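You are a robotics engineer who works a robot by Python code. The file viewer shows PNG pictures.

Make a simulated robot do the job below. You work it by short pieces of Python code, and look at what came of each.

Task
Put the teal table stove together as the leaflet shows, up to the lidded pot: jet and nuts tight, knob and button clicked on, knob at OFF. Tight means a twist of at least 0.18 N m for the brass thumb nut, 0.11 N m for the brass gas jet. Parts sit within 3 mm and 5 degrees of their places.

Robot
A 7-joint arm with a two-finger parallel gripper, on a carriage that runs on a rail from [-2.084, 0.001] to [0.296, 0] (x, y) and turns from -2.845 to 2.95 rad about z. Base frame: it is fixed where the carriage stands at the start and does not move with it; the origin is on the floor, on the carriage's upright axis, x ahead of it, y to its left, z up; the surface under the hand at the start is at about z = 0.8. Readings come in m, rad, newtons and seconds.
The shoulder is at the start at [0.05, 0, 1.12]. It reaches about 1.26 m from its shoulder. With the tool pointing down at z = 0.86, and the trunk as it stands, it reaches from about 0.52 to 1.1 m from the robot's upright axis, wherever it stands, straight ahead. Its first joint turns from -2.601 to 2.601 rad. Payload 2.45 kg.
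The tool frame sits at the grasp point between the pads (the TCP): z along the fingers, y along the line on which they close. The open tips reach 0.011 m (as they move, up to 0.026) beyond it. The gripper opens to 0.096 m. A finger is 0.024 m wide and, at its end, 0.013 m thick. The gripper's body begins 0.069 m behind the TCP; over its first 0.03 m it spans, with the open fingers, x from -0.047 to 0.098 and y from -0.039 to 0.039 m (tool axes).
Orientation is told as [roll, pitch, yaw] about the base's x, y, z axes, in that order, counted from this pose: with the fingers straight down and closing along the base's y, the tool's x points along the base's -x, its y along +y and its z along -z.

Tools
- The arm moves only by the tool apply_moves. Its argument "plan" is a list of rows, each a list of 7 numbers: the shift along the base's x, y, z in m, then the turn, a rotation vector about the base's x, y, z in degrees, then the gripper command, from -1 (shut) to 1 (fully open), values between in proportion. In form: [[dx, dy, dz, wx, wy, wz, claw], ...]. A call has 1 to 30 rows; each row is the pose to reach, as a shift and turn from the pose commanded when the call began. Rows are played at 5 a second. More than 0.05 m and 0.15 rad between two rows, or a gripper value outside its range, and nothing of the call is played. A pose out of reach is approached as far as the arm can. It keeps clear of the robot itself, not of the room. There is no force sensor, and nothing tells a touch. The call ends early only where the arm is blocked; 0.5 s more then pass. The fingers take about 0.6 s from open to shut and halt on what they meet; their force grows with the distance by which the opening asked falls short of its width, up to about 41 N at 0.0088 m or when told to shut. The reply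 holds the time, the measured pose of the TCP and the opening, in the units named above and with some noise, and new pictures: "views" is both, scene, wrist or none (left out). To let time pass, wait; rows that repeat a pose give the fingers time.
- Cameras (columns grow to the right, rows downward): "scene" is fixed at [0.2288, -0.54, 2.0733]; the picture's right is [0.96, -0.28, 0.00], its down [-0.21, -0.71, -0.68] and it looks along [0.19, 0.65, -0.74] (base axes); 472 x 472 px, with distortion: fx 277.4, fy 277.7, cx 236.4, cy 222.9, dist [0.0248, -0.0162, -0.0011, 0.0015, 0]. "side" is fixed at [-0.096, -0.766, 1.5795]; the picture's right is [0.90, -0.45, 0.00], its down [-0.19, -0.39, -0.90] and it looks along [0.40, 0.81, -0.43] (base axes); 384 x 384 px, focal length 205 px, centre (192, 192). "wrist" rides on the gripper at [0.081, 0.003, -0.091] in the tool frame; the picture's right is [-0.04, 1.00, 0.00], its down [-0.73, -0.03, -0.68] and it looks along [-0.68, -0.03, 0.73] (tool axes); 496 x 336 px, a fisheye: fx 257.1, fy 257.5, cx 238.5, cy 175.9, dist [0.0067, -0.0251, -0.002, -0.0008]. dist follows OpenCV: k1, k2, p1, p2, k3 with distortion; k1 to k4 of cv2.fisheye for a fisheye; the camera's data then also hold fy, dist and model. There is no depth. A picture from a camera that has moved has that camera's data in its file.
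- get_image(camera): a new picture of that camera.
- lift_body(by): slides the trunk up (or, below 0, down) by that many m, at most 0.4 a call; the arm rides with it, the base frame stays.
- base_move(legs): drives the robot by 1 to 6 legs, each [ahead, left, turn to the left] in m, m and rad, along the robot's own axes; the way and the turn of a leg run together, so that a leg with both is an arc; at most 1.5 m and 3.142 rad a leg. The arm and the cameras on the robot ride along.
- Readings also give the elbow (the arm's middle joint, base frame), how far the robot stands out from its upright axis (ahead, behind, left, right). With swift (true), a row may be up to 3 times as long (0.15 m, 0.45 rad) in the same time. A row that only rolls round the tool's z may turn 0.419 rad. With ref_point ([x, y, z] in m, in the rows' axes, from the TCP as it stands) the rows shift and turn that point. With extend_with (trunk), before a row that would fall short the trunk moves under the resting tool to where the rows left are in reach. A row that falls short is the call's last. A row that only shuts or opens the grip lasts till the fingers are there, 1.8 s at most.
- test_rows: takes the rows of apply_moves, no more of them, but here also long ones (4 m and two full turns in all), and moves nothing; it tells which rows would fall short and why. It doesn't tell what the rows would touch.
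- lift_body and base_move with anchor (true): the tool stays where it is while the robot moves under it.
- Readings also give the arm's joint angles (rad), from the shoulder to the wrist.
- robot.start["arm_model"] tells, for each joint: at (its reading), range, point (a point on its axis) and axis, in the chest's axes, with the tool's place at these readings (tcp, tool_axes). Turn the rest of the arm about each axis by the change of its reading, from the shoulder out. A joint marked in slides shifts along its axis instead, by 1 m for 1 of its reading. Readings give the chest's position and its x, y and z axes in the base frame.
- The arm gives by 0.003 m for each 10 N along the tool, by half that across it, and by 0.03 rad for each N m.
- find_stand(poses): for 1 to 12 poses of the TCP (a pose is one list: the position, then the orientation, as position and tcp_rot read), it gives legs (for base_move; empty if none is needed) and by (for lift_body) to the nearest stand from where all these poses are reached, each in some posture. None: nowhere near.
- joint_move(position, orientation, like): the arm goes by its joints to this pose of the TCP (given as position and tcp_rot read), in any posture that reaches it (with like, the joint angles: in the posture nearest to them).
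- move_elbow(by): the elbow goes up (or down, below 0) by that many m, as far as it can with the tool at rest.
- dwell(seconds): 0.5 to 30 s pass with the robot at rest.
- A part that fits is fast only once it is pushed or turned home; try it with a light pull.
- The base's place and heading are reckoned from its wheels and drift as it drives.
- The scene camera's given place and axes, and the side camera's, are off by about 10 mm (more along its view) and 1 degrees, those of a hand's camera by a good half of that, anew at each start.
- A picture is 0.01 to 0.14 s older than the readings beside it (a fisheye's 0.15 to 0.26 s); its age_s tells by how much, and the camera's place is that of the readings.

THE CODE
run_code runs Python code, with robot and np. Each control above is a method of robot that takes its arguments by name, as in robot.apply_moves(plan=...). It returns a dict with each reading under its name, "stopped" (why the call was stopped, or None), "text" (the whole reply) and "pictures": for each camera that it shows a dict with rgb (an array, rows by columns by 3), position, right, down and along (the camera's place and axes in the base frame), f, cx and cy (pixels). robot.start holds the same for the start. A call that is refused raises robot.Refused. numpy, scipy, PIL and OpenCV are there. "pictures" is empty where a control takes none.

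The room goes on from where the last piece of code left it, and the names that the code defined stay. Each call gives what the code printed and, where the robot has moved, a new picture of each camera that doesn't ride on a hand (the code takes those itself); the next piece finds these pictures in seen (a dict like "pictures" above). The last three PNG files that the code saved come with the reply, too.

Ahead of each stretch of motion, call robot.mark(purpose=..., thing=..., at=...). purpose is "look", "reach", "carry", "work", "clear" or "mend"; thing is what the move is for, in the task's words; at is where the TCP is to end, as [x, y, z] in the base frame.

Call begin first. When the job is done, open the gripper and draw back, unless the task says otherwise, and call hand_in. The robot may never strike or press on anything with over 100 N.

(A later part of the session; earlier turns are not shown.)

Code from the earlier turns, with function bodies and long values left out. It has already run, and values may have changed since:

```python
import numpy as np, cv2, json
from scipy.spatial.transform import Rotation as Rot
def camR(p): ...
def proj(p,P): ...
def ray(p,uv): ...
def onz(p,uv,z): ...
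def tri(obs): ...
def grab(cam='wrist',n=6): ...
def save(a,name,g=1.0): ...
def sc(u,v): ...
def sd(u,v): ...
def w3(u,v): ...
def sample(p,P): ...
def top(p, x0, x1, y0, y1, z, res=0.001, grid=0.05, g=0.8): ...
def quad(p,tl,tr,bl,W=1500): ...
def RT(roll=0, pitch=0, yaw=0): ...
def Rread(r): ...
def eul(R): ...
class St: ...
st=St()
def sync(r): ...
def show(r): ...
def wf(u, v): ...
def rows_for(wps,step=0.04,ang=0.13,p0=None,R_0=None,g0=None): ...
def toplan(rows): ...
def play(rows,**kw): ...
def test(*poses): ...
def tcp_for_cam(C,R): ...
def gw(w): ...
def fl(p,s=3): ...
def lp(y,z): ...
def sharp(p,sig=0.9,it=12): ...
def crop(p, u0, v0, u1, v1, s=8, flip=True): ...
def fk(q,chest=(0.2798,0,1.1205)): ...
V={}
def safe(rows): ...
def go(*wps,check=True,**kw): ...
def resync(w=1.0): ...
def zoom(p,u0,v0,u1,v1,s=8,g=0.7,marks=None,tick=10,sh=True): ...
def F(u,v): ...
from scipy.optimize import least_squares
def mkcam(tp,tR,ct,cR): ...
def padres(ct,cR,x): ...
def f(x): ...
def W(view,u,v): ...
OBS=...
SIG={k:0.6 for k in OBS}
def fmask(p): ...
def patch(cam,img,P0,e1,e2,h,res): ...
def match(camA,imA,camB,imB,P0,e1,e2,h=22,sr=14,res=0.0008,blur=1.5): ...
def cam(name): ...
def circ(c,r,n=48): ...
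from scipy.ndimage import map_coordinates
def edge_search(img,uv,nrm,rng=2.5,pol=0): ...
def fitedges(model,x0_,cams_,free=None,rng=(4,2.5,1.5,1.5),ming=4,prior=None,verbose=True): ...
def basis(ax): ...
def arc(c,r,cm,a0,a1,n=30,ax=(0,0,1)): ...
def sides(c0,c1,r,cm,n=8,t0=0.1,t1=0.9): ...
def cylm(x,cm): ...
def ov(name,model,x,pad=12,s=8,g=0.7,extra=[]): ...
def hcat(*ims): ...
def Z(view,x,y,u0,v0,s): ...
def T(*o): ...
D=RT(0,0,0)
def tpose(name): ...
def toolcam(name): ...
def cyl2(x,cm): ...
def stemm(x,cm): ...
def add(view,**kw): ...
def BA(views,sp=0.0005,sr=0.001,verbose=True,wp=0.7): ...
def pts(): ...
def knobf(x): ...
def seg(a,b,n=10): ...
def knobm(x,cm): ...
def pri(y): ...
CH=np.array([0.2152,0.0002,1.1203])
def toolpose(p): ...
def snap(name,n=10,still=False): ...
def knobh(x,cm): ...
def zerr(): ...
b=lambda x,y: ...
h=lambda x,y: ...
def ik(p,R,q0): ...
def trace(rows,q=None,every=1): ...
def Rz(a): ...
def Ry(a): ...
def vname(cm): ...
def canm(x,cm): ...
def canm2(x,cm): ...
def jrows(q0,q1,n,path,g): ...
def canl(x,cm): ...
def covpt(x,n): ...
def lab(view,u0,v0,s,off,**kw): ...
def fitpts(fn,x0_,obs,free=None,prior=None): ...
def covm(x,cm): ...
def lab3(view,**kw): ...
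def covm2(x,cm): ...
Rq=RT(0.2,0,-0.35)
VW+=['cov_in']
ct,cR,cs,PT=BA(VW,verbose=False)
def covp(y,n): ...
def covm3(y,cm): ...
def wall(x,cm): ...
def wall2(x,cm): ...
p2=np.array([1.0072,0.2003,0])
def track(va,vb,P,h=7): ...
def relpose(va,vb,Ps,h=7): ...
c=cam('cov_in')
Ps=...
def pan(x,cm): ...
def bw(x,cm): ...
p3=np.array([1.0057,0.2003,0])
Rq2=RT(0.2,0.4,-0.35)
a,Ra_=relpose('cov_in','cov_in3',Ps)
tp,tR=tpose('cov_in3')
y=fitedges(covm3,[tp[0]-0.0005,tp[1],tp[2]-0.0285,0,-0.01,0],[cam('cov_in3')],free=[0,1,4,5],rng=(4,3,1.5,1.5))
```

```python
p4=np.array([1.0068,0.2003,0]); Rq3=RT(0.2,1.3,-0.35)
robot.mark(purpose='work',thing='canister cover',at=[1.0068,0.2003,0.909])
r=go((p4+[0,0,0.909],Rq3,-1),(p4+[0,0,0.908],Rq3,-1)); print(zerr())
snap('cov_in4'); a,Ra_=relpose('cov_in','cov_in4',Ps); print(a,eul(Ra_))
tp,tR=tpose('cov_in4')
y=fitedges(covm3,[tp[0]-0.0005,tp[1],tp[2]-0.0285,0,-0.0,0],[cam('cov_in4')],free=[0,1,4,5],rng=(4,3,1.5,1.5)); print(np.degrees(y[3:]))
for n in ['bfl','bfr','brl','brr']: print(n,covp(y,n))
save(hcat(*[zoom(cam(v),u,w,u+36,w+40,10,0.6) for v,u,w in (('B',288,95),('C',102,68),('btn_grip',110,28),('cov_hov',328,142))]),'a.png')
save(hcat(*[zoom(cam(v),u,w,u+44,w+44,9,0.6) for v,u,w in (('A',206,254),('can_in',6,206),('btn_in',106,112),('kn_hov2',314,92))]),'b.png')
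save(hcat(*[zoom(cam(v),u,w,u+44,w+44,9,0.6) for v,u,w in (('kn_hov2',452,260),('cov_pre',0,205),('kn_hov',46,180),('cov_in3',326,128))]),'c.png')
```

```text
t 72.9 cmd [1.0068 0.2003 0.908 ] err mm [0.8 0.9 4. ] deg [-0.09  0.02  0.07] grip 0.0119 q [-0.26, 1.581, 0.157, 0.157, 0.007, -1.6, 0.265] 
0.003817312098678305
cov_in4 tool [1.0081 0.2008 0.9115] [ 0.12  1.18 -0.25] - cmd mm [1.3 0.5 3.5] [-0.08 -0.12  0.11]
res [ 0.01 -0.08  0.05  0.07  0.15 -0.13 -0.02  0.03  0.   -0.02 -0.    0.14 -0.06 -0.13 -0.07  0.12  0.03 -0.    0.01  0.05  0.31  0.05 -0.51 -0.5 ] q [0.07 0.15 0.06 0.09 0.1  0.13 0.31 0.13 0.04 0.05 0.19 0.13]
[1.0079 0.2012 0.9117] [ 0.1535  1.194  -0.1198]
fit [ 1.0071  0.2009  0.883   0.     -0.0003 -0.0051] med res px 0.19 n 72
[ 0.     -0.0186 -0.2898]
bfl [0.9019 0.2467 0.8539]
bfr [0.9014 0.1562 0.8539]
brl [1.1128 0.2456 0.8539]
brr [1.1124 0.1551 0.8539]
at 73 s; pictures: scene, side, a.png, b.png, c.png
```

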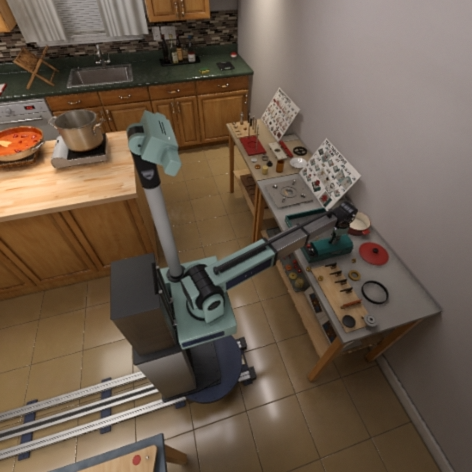

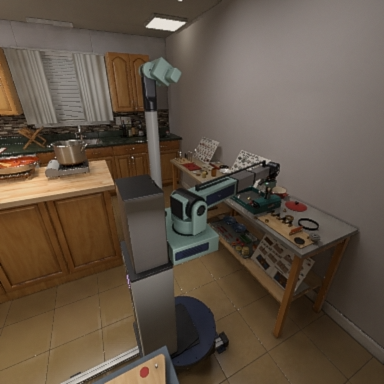

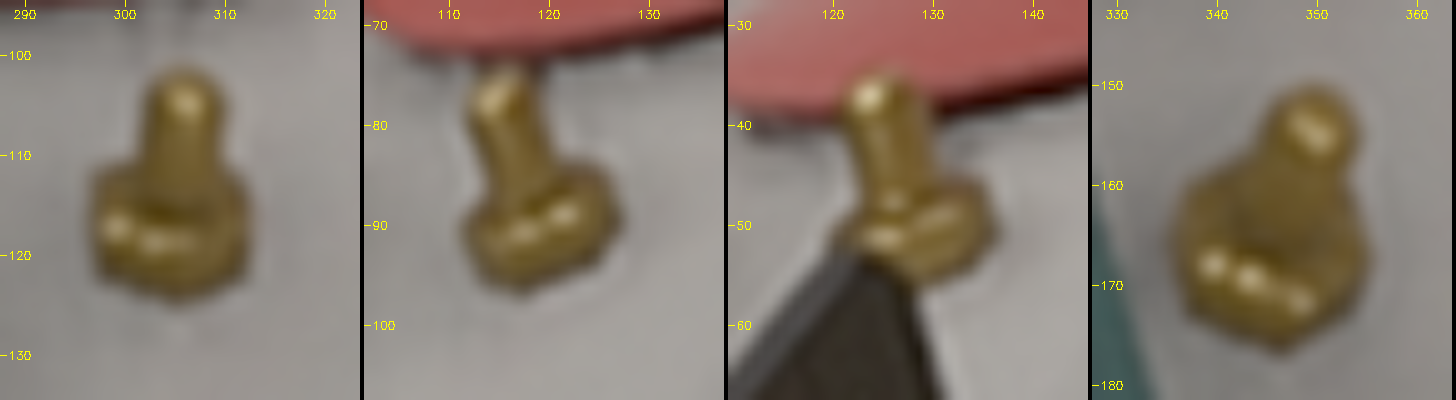

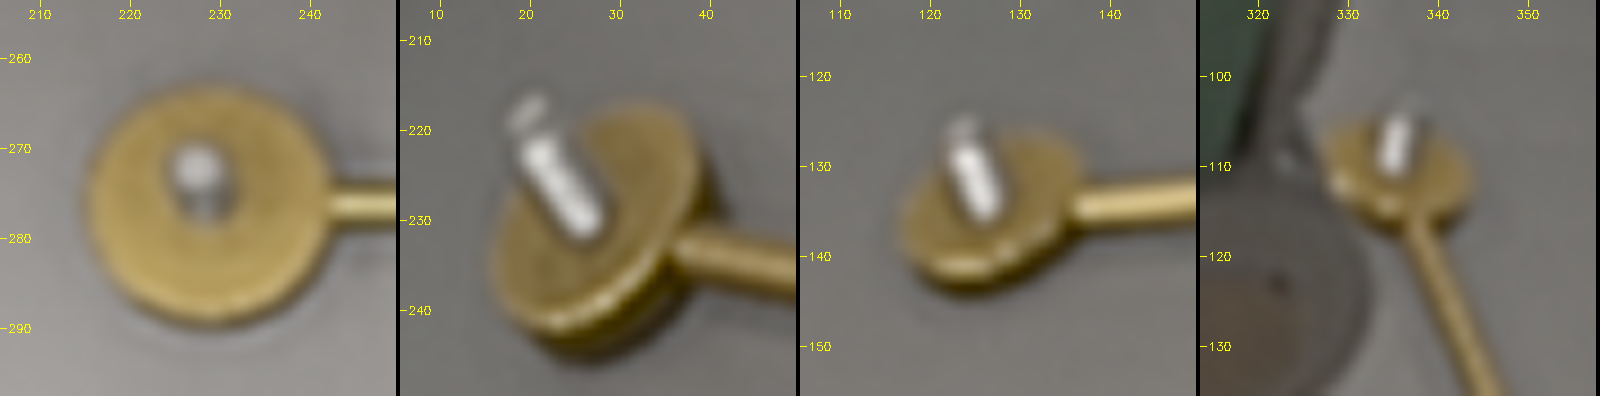

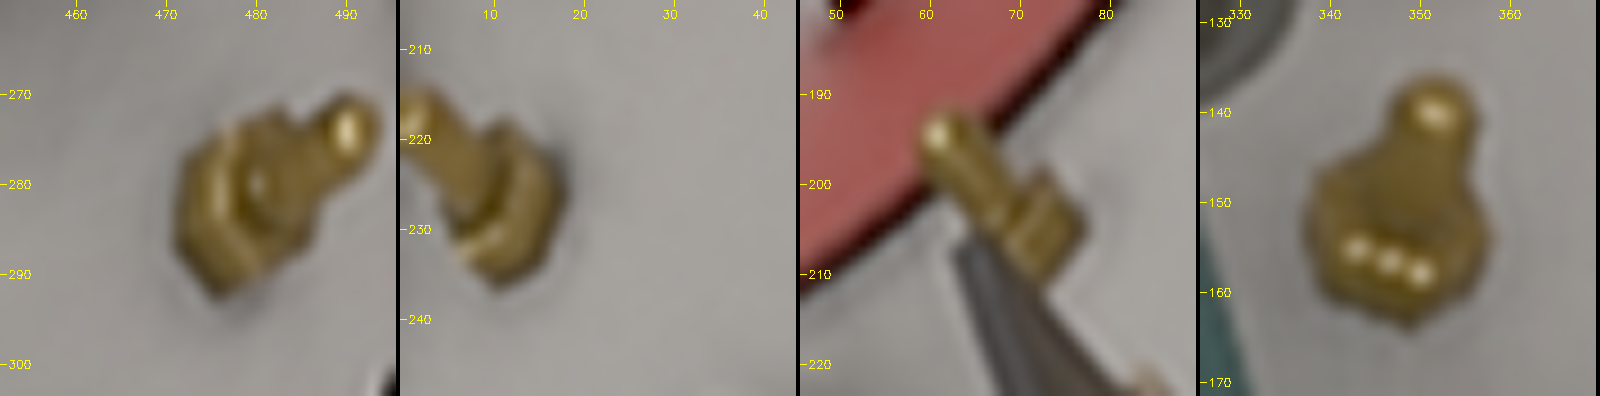

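```python
def hexpts(c,R,ph,n=6): t=ph+np.arange(n)*2*np.pi/n; return np.array(c)+R*np.c_[np.cos(t),np.sin(t),0*t]
def hexsil(c,R,ph,h,cm,top=True):
    B_=hexpts(c,R,ph); T_=B_+[0,0,h]; L=[]; vis=[]
    for i in range(6):
        j=(i+1)%6; m=(B_[i]+B_[j])/2; n=m-np.array(c); vis.append(n@(cm['position']-m)>0)
    for i in range(6):
        j=(i+1)%6
        if vis[i]: L.append(seg(B_[i]*.8+B_[j]*.2,B_[i]*.2+B_[j]*.8,5))
        elif vis[i-1] or vis[j]:
            a,b=(T_[i],T_[j]) if vis[i-1] else (T_[j],T_[i]); L.append(seg(a*.85+b*.15,a*.5+b*.5,4))
        else: L.append(seg(T_[i]+[0,0,0],T_[i]+[1e-5,0,0],2)*0+[5,5,-50])
    return L
def jetm(x,cm):
    c=np.array([x[0],x[1],x[7]]); 
    L=[l for l in hexsil(c,x[2],x[3],x[4],cm) if l[0,2]>0]
    return L+sides(c+[0,0,x[6]-0.009],c+[0,0,x[6]-0.002],x[5],cm,n=5)+[arc(c+[0,0,x[6]-0.001],x[5]-0.0006,cm,120,240,10)]
def jetm_(x,cm):
    y=x.copy(); return jetm(y,cm)
def fitfix(model,x,cams_,**kw):
    return fitedges(model,x,cams_,**kw)
# visibility of faces is frozen at the first guess so the number of points stays fixed
def mkjet(x0_):
    cache={}
    def m(x,cm):
        k=id(cm['rgb']); c=np.array([x[0],x[1],x[7]]); B_=hexpts(c,x[2],x[3]); T_=B_+[0,0,x[4]]
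        if k not in cache:
            c0=np.array([x0_[0],x0_[1],x0_[7]]); B0=hexpts(c0,x0_[2],x0_[3]); cache[k]=[((B0[i]+B0[(i+1)%6])/2-c0)@(cm['position']-(B0[i]+B0[(i+1)%6])/2)>0 for i in range(6)]
        vis=cache[k]; L=[]
        for i in range(6):
            j=(i+1)%6
            if vis[i]: L.append(seg(B_[i]*.8+B_[j]*.2,B_[i]*.2+B_[j]*.8,5))
            elif vis[i-1] or vis[j]:
                a,b=(T_[i],T_[j]) if vis[i-1] else (T_[j],T_[i]); L.append(seg(a*.85+b*.15,a*.5+b*.5,4))
        return L+sides(c+[0,0,x[6]-0.008],c+[0,0,x[6]-0.002],x[5],cm,n=5)+[arc(c+[0,0,x[6]-0.001],x[5]-0.0006,cm,120,240,10)]
    return m
x=np.array([1.1039,0.1038,0.0105,0.0,0.009,0.0048,0.026,0.8]); jm=mkjet(x)
JV=['B','C','cov_hov','kn_hov2','cov_in','cov_pre']
xj=fitedges(jm,x,[cam(v) for v in JV],rng=(2.5,1.5,1.5)); print(np.degrees(xj[3]))
def bossm(x,cm):
    c=np.array([x[0],x[1],x[2]]); e1=np.array([1,0,0.]); t=np.radians(np.linspace(-60,240,40))
    L=[arc(c,x[3],cm,100,150,10),arc(c,x[3],cm,210,260,10)]
    return L+[arc(c-[0,0,x[4]],x[3],cm,-70,-25,10),arc(c-[0,0,x[4]],x[3],cm,25,70,10)]
xbo=fitedges(bossm,[0.9868,0.3644,0.8195,0.0115,0.006],[cam(v) for v in('A','B','btn_in','cov_hov','cov_in','can_done','kn_hov2','can_hov')],rng=(2,1.5,1.5))
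ex=[seg([xbo[0],xbo[1],xbo[2]],[xbo[0],xbo[1],0.829],2)]
save(np.vstack([cv2.resize(i,(1500,int(i.shape[0]*1500/i.shape[1]))) for i in (hcat(*[ov(v,jm,xj,s=9,pad=6) for v in JV[:5]]),hcat(*[ov(v,bossm,xbo,s=9,pad=6,extra=ex) for v in('A','B','btn_in','cov_hov','kn_hov2')]))]),'a.png')
```

```text
fit [ 1.1032  0.1035  0.0118 -0.0134  0.0092  0.0056  0.0272  0.799 ] med res px 0.14 n 240
-0.7705371014834874
fit [0.9868 0.3646 0.8181 0.0114 0.0018] med res px 0.13 n 318
at 73 s; pictures: a.png
```

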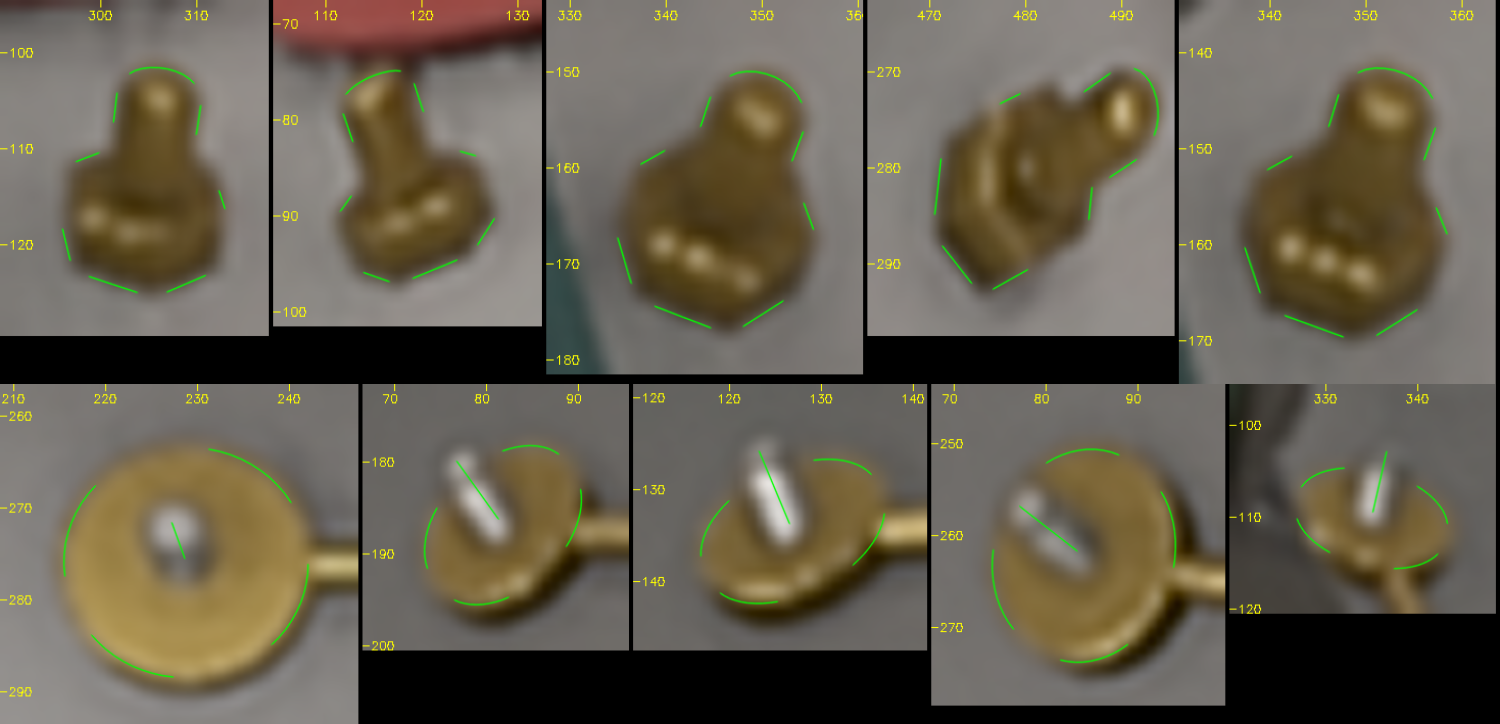

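```python
robot.mark(purpose='clear',thing='canister cover',at=[1.007,0.2,0.94])
r=go((p4+[0,0,0.911],Rq3,gw(0.03)),(p4+[0,0,0.913],Rq3,gw(0.034)),(p4+[0.003,-0.002,0.94],D,gw(0.034),0.015))
pj=np.array([1.1033,0.1032,0.827]); Rj=RT(0,0,119.2)
robot.mark(purpose='reach',thing='brass gas jet',at=pj.tolist())
r=go(([1.085,0.115,0.93],RT(0,0,75),gw(0.034)),(pj+[0,0,0.03],Rj,gw(0.034)),(pj+[0,0,0.004],Rj,gw(0.034),0.015),(pj,Rj,gw(0.032)),(pj,Rj,gw(0.028)),(None,None,-1),ang=0.148)
snap('jet_grip')
save(zoom(cam('jet_grip'),200,120,330,230,8,0.6),'a.png')
save(fl(sharp(V['jet_grip'])),'b.png',0.7)
```

```text
t 74.2 cmd [1.0098 0.1983 0.94  ] err mm [ 0.5  0.3 -0.7] deg [-0.06  0.17 -0.23] grip 0.0343 q [-0.258, 1.618, 0.157, 0.155, -0.002, -1.62, 0.264] 
t 78.9 cmd [1.1033 0.1032 0.827 ] err mm [-0.3 -0.3 -0.4] deg [-0.12 -0.26  0.15] grip 0.0239 q [-0.122, 1.48, 0.194, 0.194, -0.002, -1.478, -1.958] 
jet_grip tool [1.1033 0.1033 0.8267] [ -0.13   0.2  119.26] - cmd mm [-0.   0.1 -0.3] [-0.11 -0.21  0.06]
at 79 s; pictures: scene, side, a.png, b.png
```

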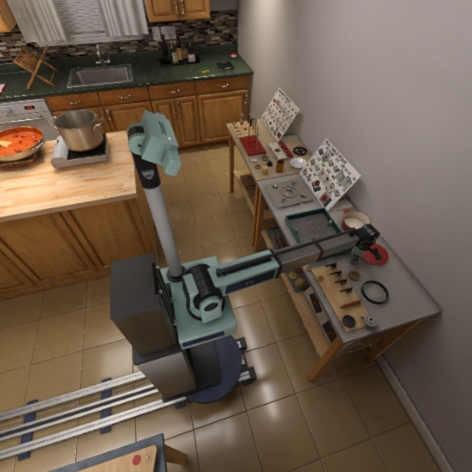

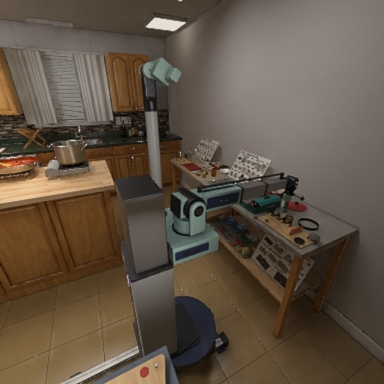

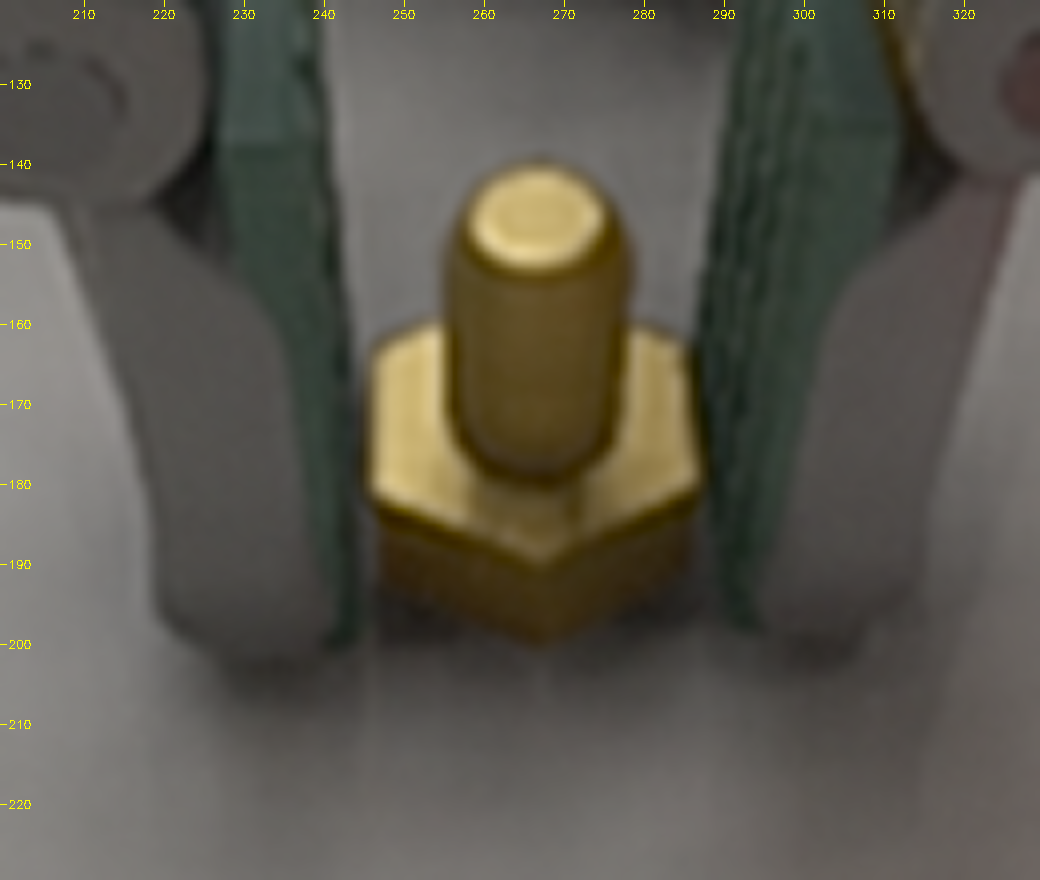

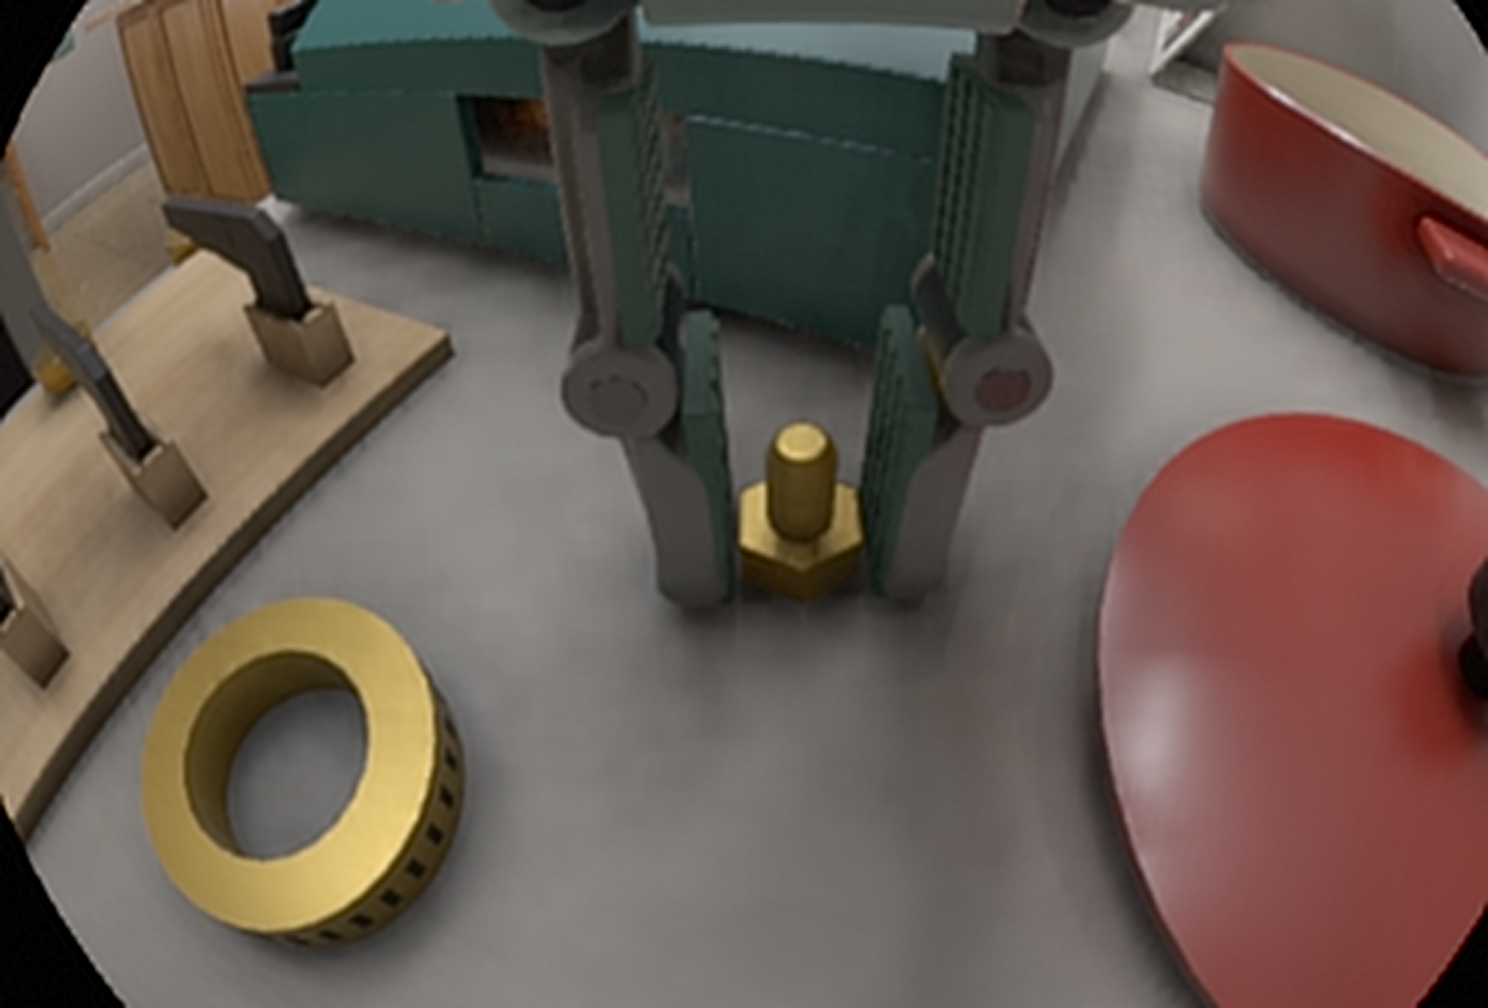

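```python
def jet2(x,cm):
    c=np.array([x[0],x[1],x[7]]); B_=hexpts(c,x[2],x[3]); T_=B_+[0,0,x[4]]
    v=cm['position']-c; k=int(np.argmax((B_-c)@v)); L=[]
    e=lambda a,b:seg(a*.85+b*.15,a*.15+b*.85,8)
    for s in (1,-1):
        L+=[e(B_[k],B_[(k+s)%6]),e(T_[(k+s)%6],T_[(k+2*s)%6])]
    return L+sides(c+[0,0,x[6]-0.009],c+[0,0,x[6]-0.003],x[5],cm,n=6)+[arc(c+[0,0,x[6]],x[8],cm,-180,180,24)]
x=np.r_[1.1033,0.1034,0.012,np.radians(-0.8),0.009,0.0055,0.026,0.8,0.004]
xj2=fitedges(jet2,x,[cam('jet_grip')],free=[0,1,2,3,4,5,6,8],rng=(3,2,1.5,1.5))
tp,tR=tpose('jet_grip'); jt=tR.T@(np.array([xj2[0],xj2[1],0.8])-tp); print('jet base in tool',jt)
save(ov('jet_grip',jet2,xj2,s=10),'a.png')
ps=np.array([0.9868,0.3646,0]); YS=193
Rs=RT(0,0,YS)
robot.mark(purpose='carry',thing='brass gas jet',at=[0.9868,0.3646,0.852])
r=go((pj+[0,0,0.04],Rj,-1,0.02),([1.10,0.125,0.925],RT(0,0,130),-1),([1.02,0.31,0.93],RT(0,0,178),-1),(ps+[0,0,0.90],Rs,-1),(ps+[0,0,0.876],Rs,-1,0.015),ang=0.148)
snap('jet_hov',still=True)
save(fl(sharp(V['jet_hov'])),'b.png',0.7)
```

```text
fit [ 1.1036  0.1024  0.0114 -0.0526  0.0109  0.0057  0.0275  0.8     0.0036] med res px 0.12 n 54
jet base in tool [0.0009 0.0002 0.0267]
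t 82.4 cmd [0.9868 0.3646 0.876 ] err mm [0.2 0.7 1.4] deg [-0.2  -0.16  0.04] grip 0.0239 q [-0.468, 1.538, 0.175, 0.175, -0.002, -1.536, -2.901] 
jet_hov tool [0.9877 0.3649 0.877 ] [   0.16    0.1  -167.06] - cmd mm [0.9 0.3 1. ] [-0.14 -0.13 -0.06]
at 83 s; pictures: scene, side, a.png, b.png
```

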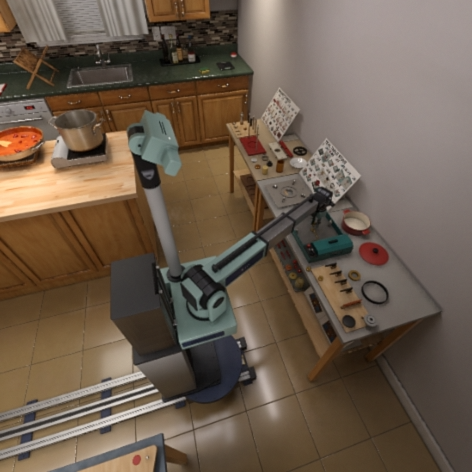

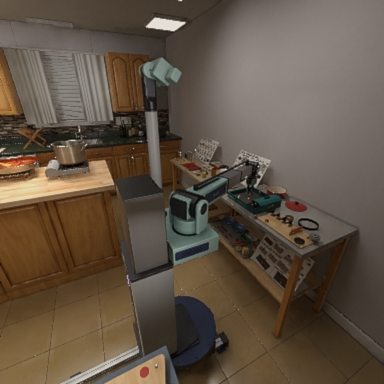

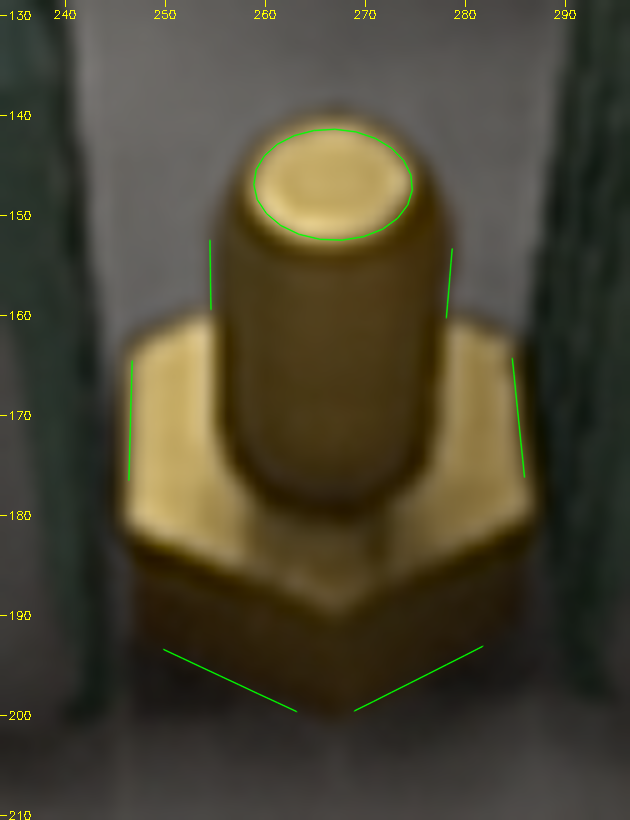

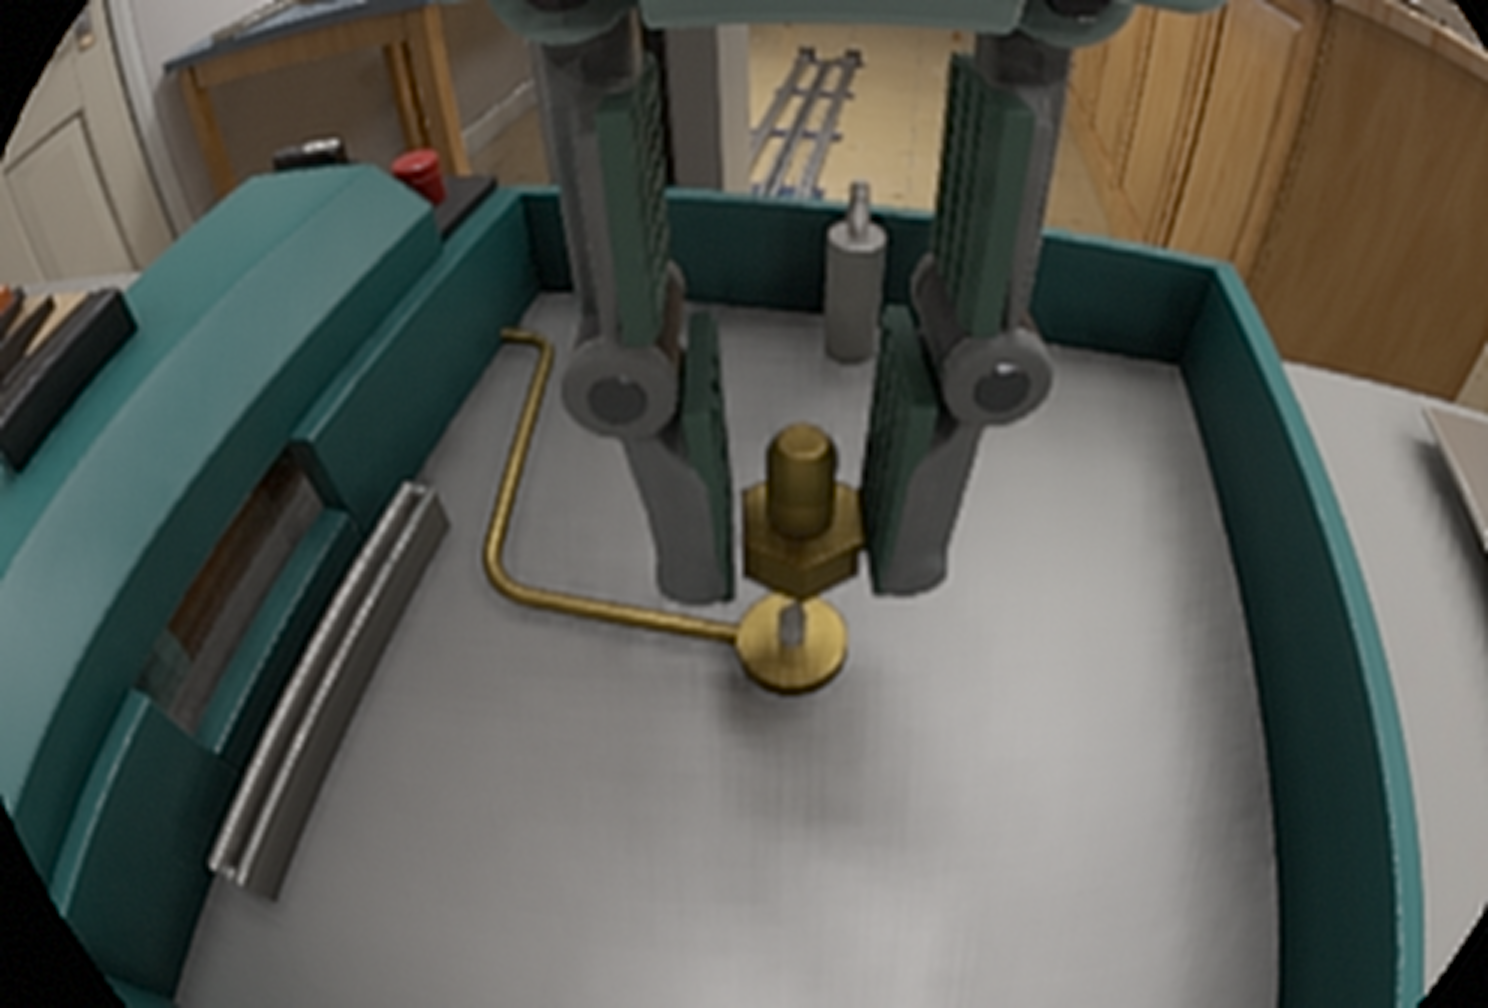

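```python
def bosst(x,cm):
    c=np.array([x[0],x[1],x[2]])
    return [(arc(c,x[3],cm,95,150,12),0),(arc(c,x[3],cm,210,265,12),0),arc(c-[0,0,0.001],x[3],cm,-70,70,20)]
OBS['boss']=[]
for v in ['A','B','btn_in','btn_hov','cov_hov','cov_in','can_done','kn_hov2','can_hov','jet_hov']:
    y=fitedges(bosst,[0.9868,0.3646,0.818,0.0114],[cam(v)],free=[0,1,3],rng=(2.5,1.5,1.5),verbose=False); print(v,y)
    OBS['boss'].append((v,tuple(proj(cam(v),y[:3]))))
SIG['boss']=0.3
OBS['jetstud']=[o for o in OBS['jetstud'] if o[0]!='kn_hov2']
add('jet_hov',frontstud=(861,187),panFL=(497,180))
add('jet_grip',brl=(444,332),panFR=(246,82))
VW+=['jet_hov','jet_grip']; ct,cR,cs,PT=BA(VW); print(PT['boss'],PT['frontstud'],PT['rearstud'])
xj2=fitedges(jet2,xj2,[cam('jet_grip')],free=[0,1,2,3,4,5,6,8],rng=(1.5,1.5))
tp,tR=tpose('jet_grip'); jt=tR.T@(np.array([xj2[0],xj2[1],0.8])-tp); print('jet base in tool',jt)
tp,tR=tpose('jet_hov'); b=tp+tR@jt; print(tp,'jet now',b)
x=xj2.copy(); x[:2]=b[:2]; x[7]=b[2]; x[3]+=np.radians(YS-119.2)
xj3=fitedges(jet2,x,[cam('jet_hov')],free=[0,1,3],rng=(1.5,1.5))
y=fitedges(bosst,np.r_[PT['boss'],0.0114],[cam('jet_hov')],free=[0,1,3],rng=(2.5,1.5,1.5))
save(ov('jet_hov',jet2,xj3,s=9,extra=[l[0] if isinstance(l,tuple) else l for l in bosst(y,cam('jet_hov'))]+[seg(y[:3],y[:3]+[0,0,0.0105],2)]),'a.png')
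```

```text
A [0.9867 0.3645 0.818  0.0114]
B [0.9862 0.3639 0.818  0.0115]
btn_in [0.9867 0.3641 0.818  0.0116]
btn_hov [0.9867 0.3642 0.818  0.0118]
cov_hov [0.987  0.3643 0.818  0.0117]
cov_in [0.9867 0.3641 0.818  0.0117]
can_done [0.9864 0.3647 0.818  0.0116]
kn_hov2 [0.9867 0.3638 0.818  0.0115]
can_hov [0.9867 0.3644 0.818  0.0117]
jet_hov [0.9873 0.3639 0.818  0.0113]
ct [ 0.0854  0.0081 -0.0831] +-mm [0.3123 0.1718 0.839 ] drot deg [-0.2938  0.1026  0.436 ] +- [0.0741 0.0639 0.0408] pads [0.0114 0.0432 0.011  0.0247 0.0133 0.0114 0.0476 0.0011]
W0 [ 1.  -0.5  0.9] [ 0.01 -0.    0.01] n 21 rms 0.26
W1 [-6.7  0.1  0.2] [ 0.07  0.01 -0.03] n 37 rms 0.22
W2 [-1.  -1.4  0.3] [-0.06  0.02  0.02] n 10 rms 0.11
W3 [ 0.1 -2.6  0. ] [ 0.03 -0.01 -0.03] n 14 rms 0.08
A [0.7 1.4 0.4] [-0.   -0.07 -0.11] n 22 rms 0.39
B [0.5 0.6 0.2] [ 0.11 -0.03 -0.08] n 42 rms 0.27
C [0.1 2.5 0. ] [0.01 0.08 0.01] n 10 rms 0.27
btn_hov [ 0.1 -3.2  0.3] [-0.1  -0.05 -0.07] n 14 rms 0.49
btn_grip [-0.2 -0.1 -0.2] [-0.04  0.04 -0.01] n 8 rms 0.32
btn_in [ 0.4 -0.1 -0.1] [-0.03  0.02  0.01] n 12 rms 0.35
kn_hov [0.1 0.6 0.1] [ 0.02 -0.02  0.03] n 7 rms 0.46
kn_hov2 [-0.5 -0.   0.2] [0.03 0.01 0.  ] n 31 rms 0.32
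can_hov [ 0.2 -0.2 -0.2] [-0.02  0.    0.01] n 5 rms 0.3
can_done [ 0.7  0.7 -0.2] [ 0.03 -0.26 -0.03] n 9 rms 0.37
cov_pre [0.2 0.1 0.3] [ 0.02 -0.01 -0.01] n 2 rms 0.25
cov_hov [-0.2  0.3 -0.2] [0.   0.01 0.01] n 6 rms 0.19
cov_in [-0.3 -0.7  0.3] [-0.02  0.01  0.01] n 6 rms 0.39
jet_hov [-0.2  0.3  0.3] [0.   0.01 0.  ] n 3 rms 0.15
jet_grip [ 0.  -0.4 -0.4] [ 0.   -0.02  0.03] n 2 rms 0.51
[0.9867 0.3642 0.8178] [0.8792 0.3653 0.8697] [1.0949 0.3638 0.8685]
fit [ 1.1038  0.1016  0.0113 -0.0493  0.0111  0.0057  0.0275  0.8     0.0036] med res px 0.12 n 55
jet base in tool [0.0013 0.0002 0.0263]
[0.9875 0.3651 0.8773] jet now [0.9889 0.3651 0.851 ]
fit [0.9887 0.3653 0.0113 1.2572 0.0111 0.0057 0.0275 0.851  0.0036] med res px 0.14 n 68
fit [0.9868 0.3642 0.8178 0.0113] med res px 0.09 n 44
at 83 s; pictures: a.png
```

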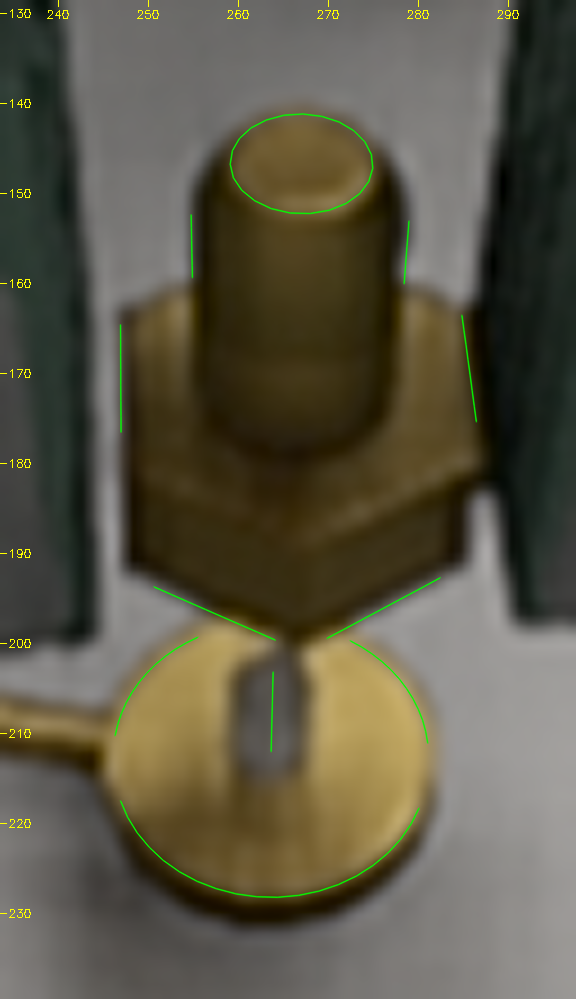

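```python
AX=np.array([0.9861,0.3637,0.]); off=0.0004
def spose(yaw,z): 
    R=RT(0,0,yaw); return AX-off*R[:,0]+[0,0,z],R
r=go((*spose(YS,0.859),-1,0.009),(*spose(YS,0.848),-1,0.003)); print(zerr())
snap('jet_in')
save(zoom(cam('jet_in'),200,120,330,240,7,0.6),'a.png')
```

```text
t 84.3 cmd [0.9857 0.3636 0.848 ] err mm [-0.1 -0.6  2.1] deg [-0.17 -0.27  0.04] grip 0.0239 q [-0.466, 1.504, 0.175, 0.175, -0.003, -1.503, -2.899] 
0.0018549072628238905
jet_in tool [0.9867 0.3637 0.8496] [   0.17    0.18 -167.06] - cmd mm [1.  0.1 1.6] [-0.13 -0.21 -0.06]
at 84 s; pictures: scene, side, a.png
```

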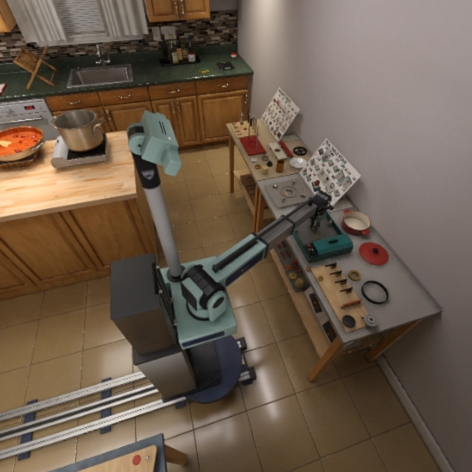

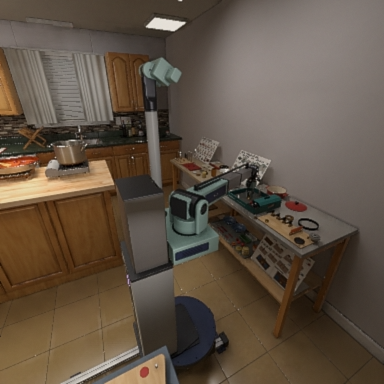

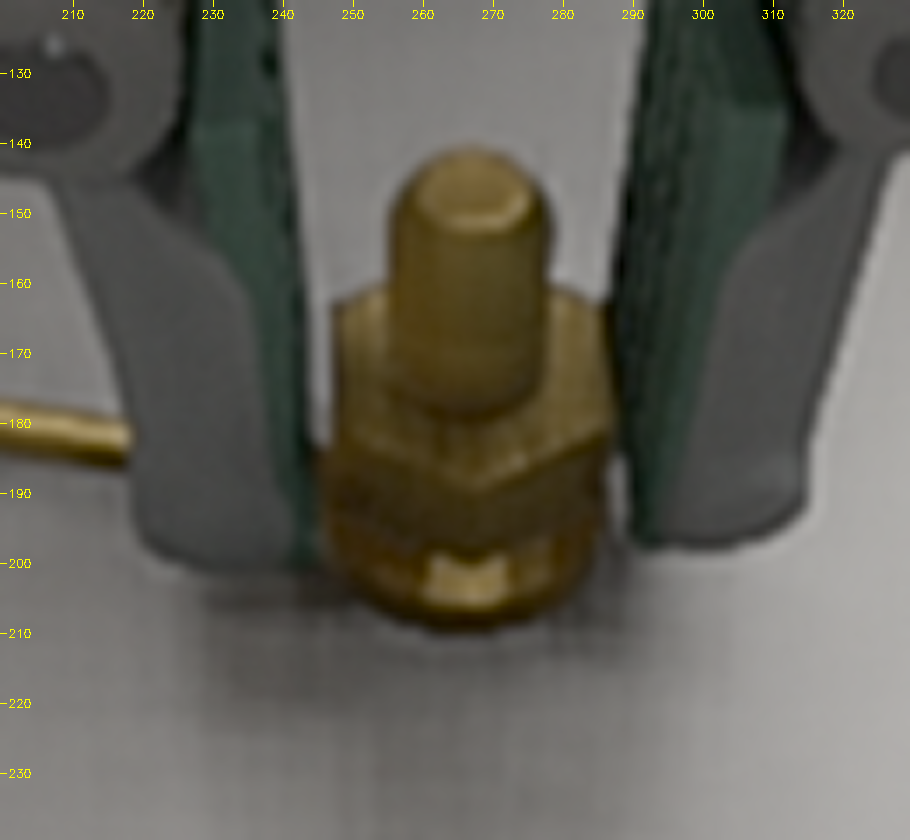

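```python
def state():
    r=st.r; p,R=fk(r['joint angles'],CH); Rm=Rot.from_matrix([R,R,Rread(r)]).mean().as_matrix()
    pm=(1.5*p+np.array(r['position']))/2.5; e=np.degrees(Rot.from_matrix(Rm@st.R.T).as_rotvec())
    print('   z %.4f  dxyz'%pm[2],np.round((pm-st.p)*1000,1),'lag deg',np.round(e,2),'q7',r['joint angles'][6]); return pm,e
def turn(y0,y1,z0,z1,g=-1,d=20):
    n=max(1,int(np.ceil(abs(y1-y0)/d-1e-6)))
    return [(*spose(y0+(y1-y0)*i/n,z0+(z1-z0)*i/n),g) for i in range(1,n+1)]
robot.mark(purpose='work',thing='brass gas jet',at=[0.9868,0.3642,0.845])
r=go((*spose(YS,0.8445),-1,0.002)); state()
r=play(turn(YS,YS-64,0.8445,0.8445,d=8)); state()
snap('jet_t1'); save(zoom(cam('jet_t1'),200,120,330,240,7,0.6),'a.png')
```

```text
t 84.9 cmd [0.9857 0.3636 0.8445] err mm [-0.1 -0.6  5.6] deg [-0.12 -0.26 -0.02] grip 0.0239 q [-0.466, 1.504, 0.175, 0.175, -0.003, -1.501, -2.899] 
   z 0.8499  dxyz [ 1.3 -0.6  5.4] lag deg [-0.09 -0.24 -0.13] q7 -2.899
t 87.1 cmd [0.9858 0.364  0.8445] err mm [-0.2 -1.   5.4] deg [-0.36 -0.29  0.26] grip 0.0239 q [-0.468, 1.504, 0.175, 0.175, -0.005, -1.503, -1.785] 
   z 0.8498  dxyz [ 0.7 -0.4  5.3] lag deg [-0.27 -0.22  0.15] q7 -1.785
jet_t1 tool [0.9862 0.3641 0.8497] [  0.02   0.36 129.15] - cmd mm [0.4 0.1 5.2] [-0.29 -0.22  0.15]
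at 87 s; pictures: scene, side, a.png
```

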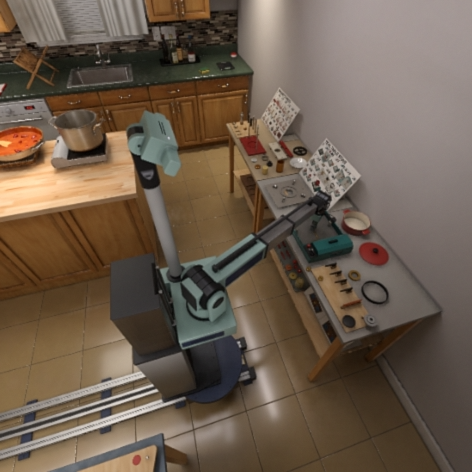

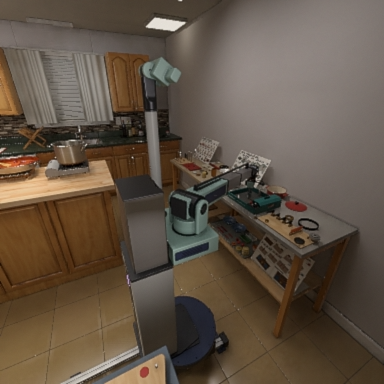

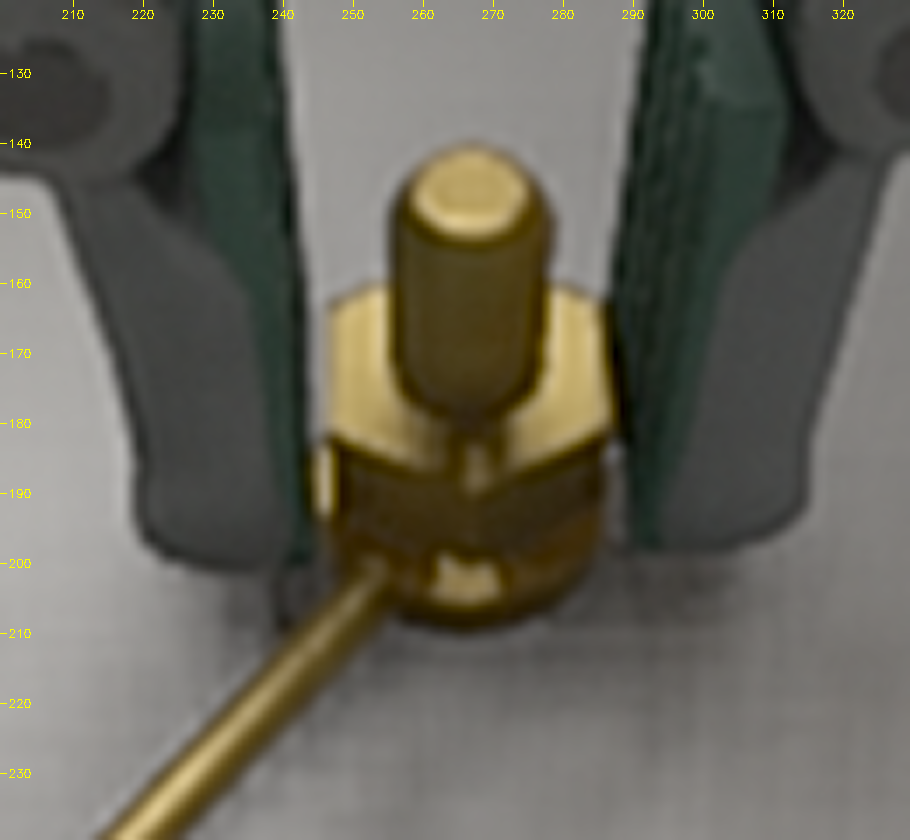

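```python
off=0.0; AX=np.array([0.9859,0.3639,0.]); GJ=gw(0.019)
r=play([(*spose(124,0.846),GJ)]+turn(124,-10,0.846,0.846,GJ,d=20)); state()
snap('jet_t2'); save(zoom(cam('jet_t2'),200,120,330,240,7,0.6),'a.png')
```

```text
t 89.2 cmd [0.9859 0.3639 0.846 ] err mm [-0.1 -0.3  3.1] deg [-0.17  0.03  0.37] grip 0.0239 q [-0.466, 1.504, 0.175, 0.175, -0.002, -1.504, 0.637] 
   z 0.8495  dxyz [ 0.9 -0.7  3.5] lag deg [-0.12 -0.03  0.26] q7 0.637
jet_t2 tool [0.9865 0.3637 0.8496] [-0.11  0.   -9.73] - cmd mm [ 0.6 -0.2  3.6] [-0.11  0.02  0.27]
at 89 s; pictures: scene, side, a.png
```

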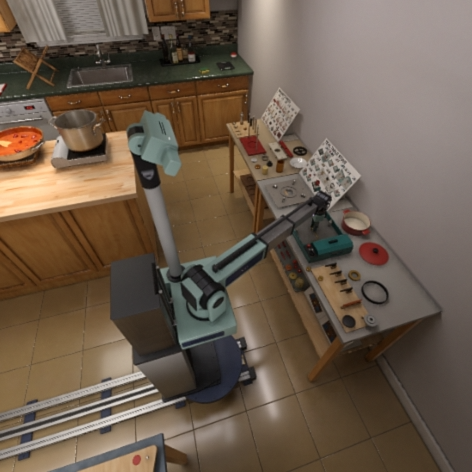

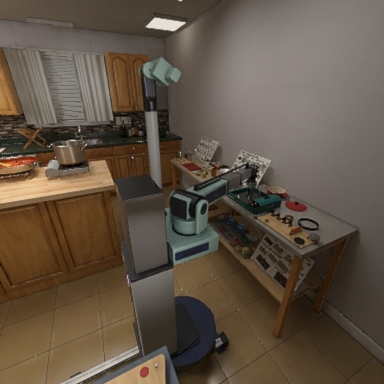

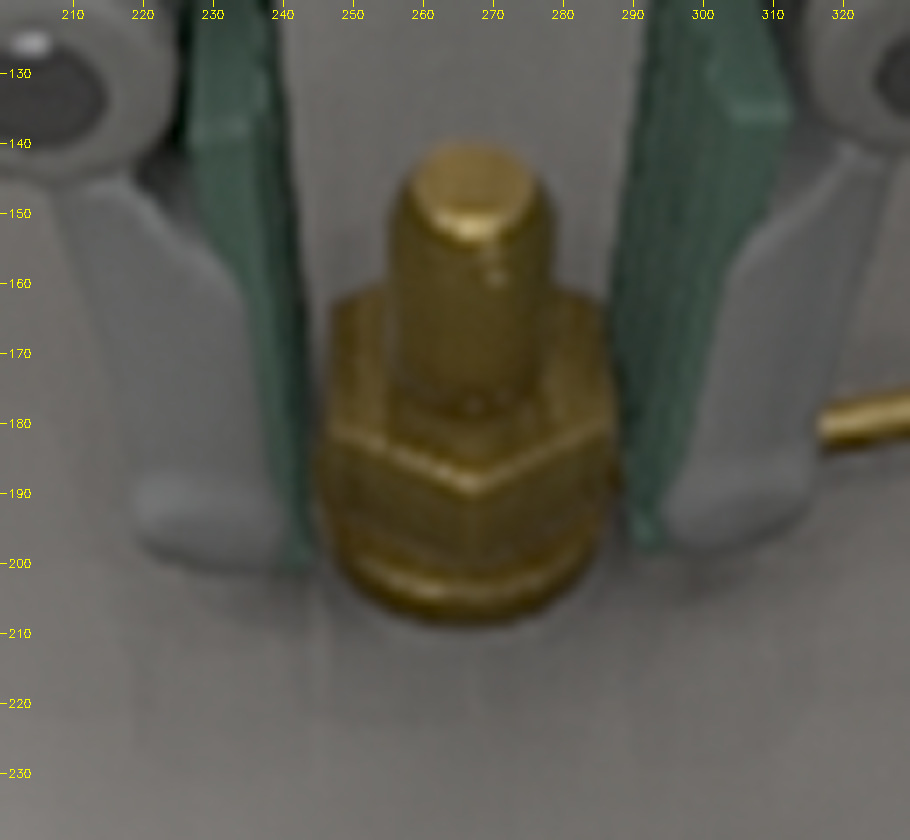

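```python
r=play(turn(-10,-142,0.846,0.846,GJ,d=20)); state()
snap('jet_t3'); save(zoom(cam('jet_t3'),200,120,330,240,7,0.6),'a.png')
def rim(x,cm): return [arc(np.array(x[:3]),x[3],cm,-55,55,30)]
def jtop(x,cm): return [arc(np.array(x[:3]),x[3],cm,130,230,20)]
for v in ['jet_in','jet_t1','jet_t2','jet_t3']:
    c=toolcam(v); g=V[v]['rgb'][::-1,::-1]; pr=g[:,262:272].mean(1); b=pr[:,2]-pr[:,0]*0.8
    d=np.gradient(b); 
    def pk(a,b_,s):
        i=a+np.argmax(s*d[a:b_]); y=s*d[i-1:i+2]; return i+(y[0]-y[2])/(2*(y[0]-2*y[1]+y[2]))
    print(v,'top %.2f boss %.2f'%(pk(134,146,-1),pk(203,215,1)),'z',toolpose(V[v])[0][2])
```

```text
t 91.2 cmd [0.9859 0.3639 0.846 ] err mm [-0.2 -0.3  2.6] deg [ 0.02 -0.21  0.19] grip 0.0239 q [-0.466, 1.503, 0.175, 0.175, 0.0, -1.501, 2.943] 
   z 0.8488  dxyz [ 0.9 -0.4  2.8] lag deg [ 0.04 -0.14  0.11] q7 2.943
jet_t3 tool [0.9867 0.364  0.8487] [   0.05    0.17 -141.83] - cmd mm [0.8 0.1 2.7] [ 0.07 -0.17  0.17]
jet_in top 141.24 boss 206.65 z 0.8496143624669958
jet_t1 top 141.15 boss 206.16 z 0.8497030020451553
jet_t2 top 140.34 boss 208.94 z 0.8495511869574528
jet_t3 top 140.51 boss 208.73 z 0.8486854086939025
at 91 s; pictures: scene, side, a.png
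```

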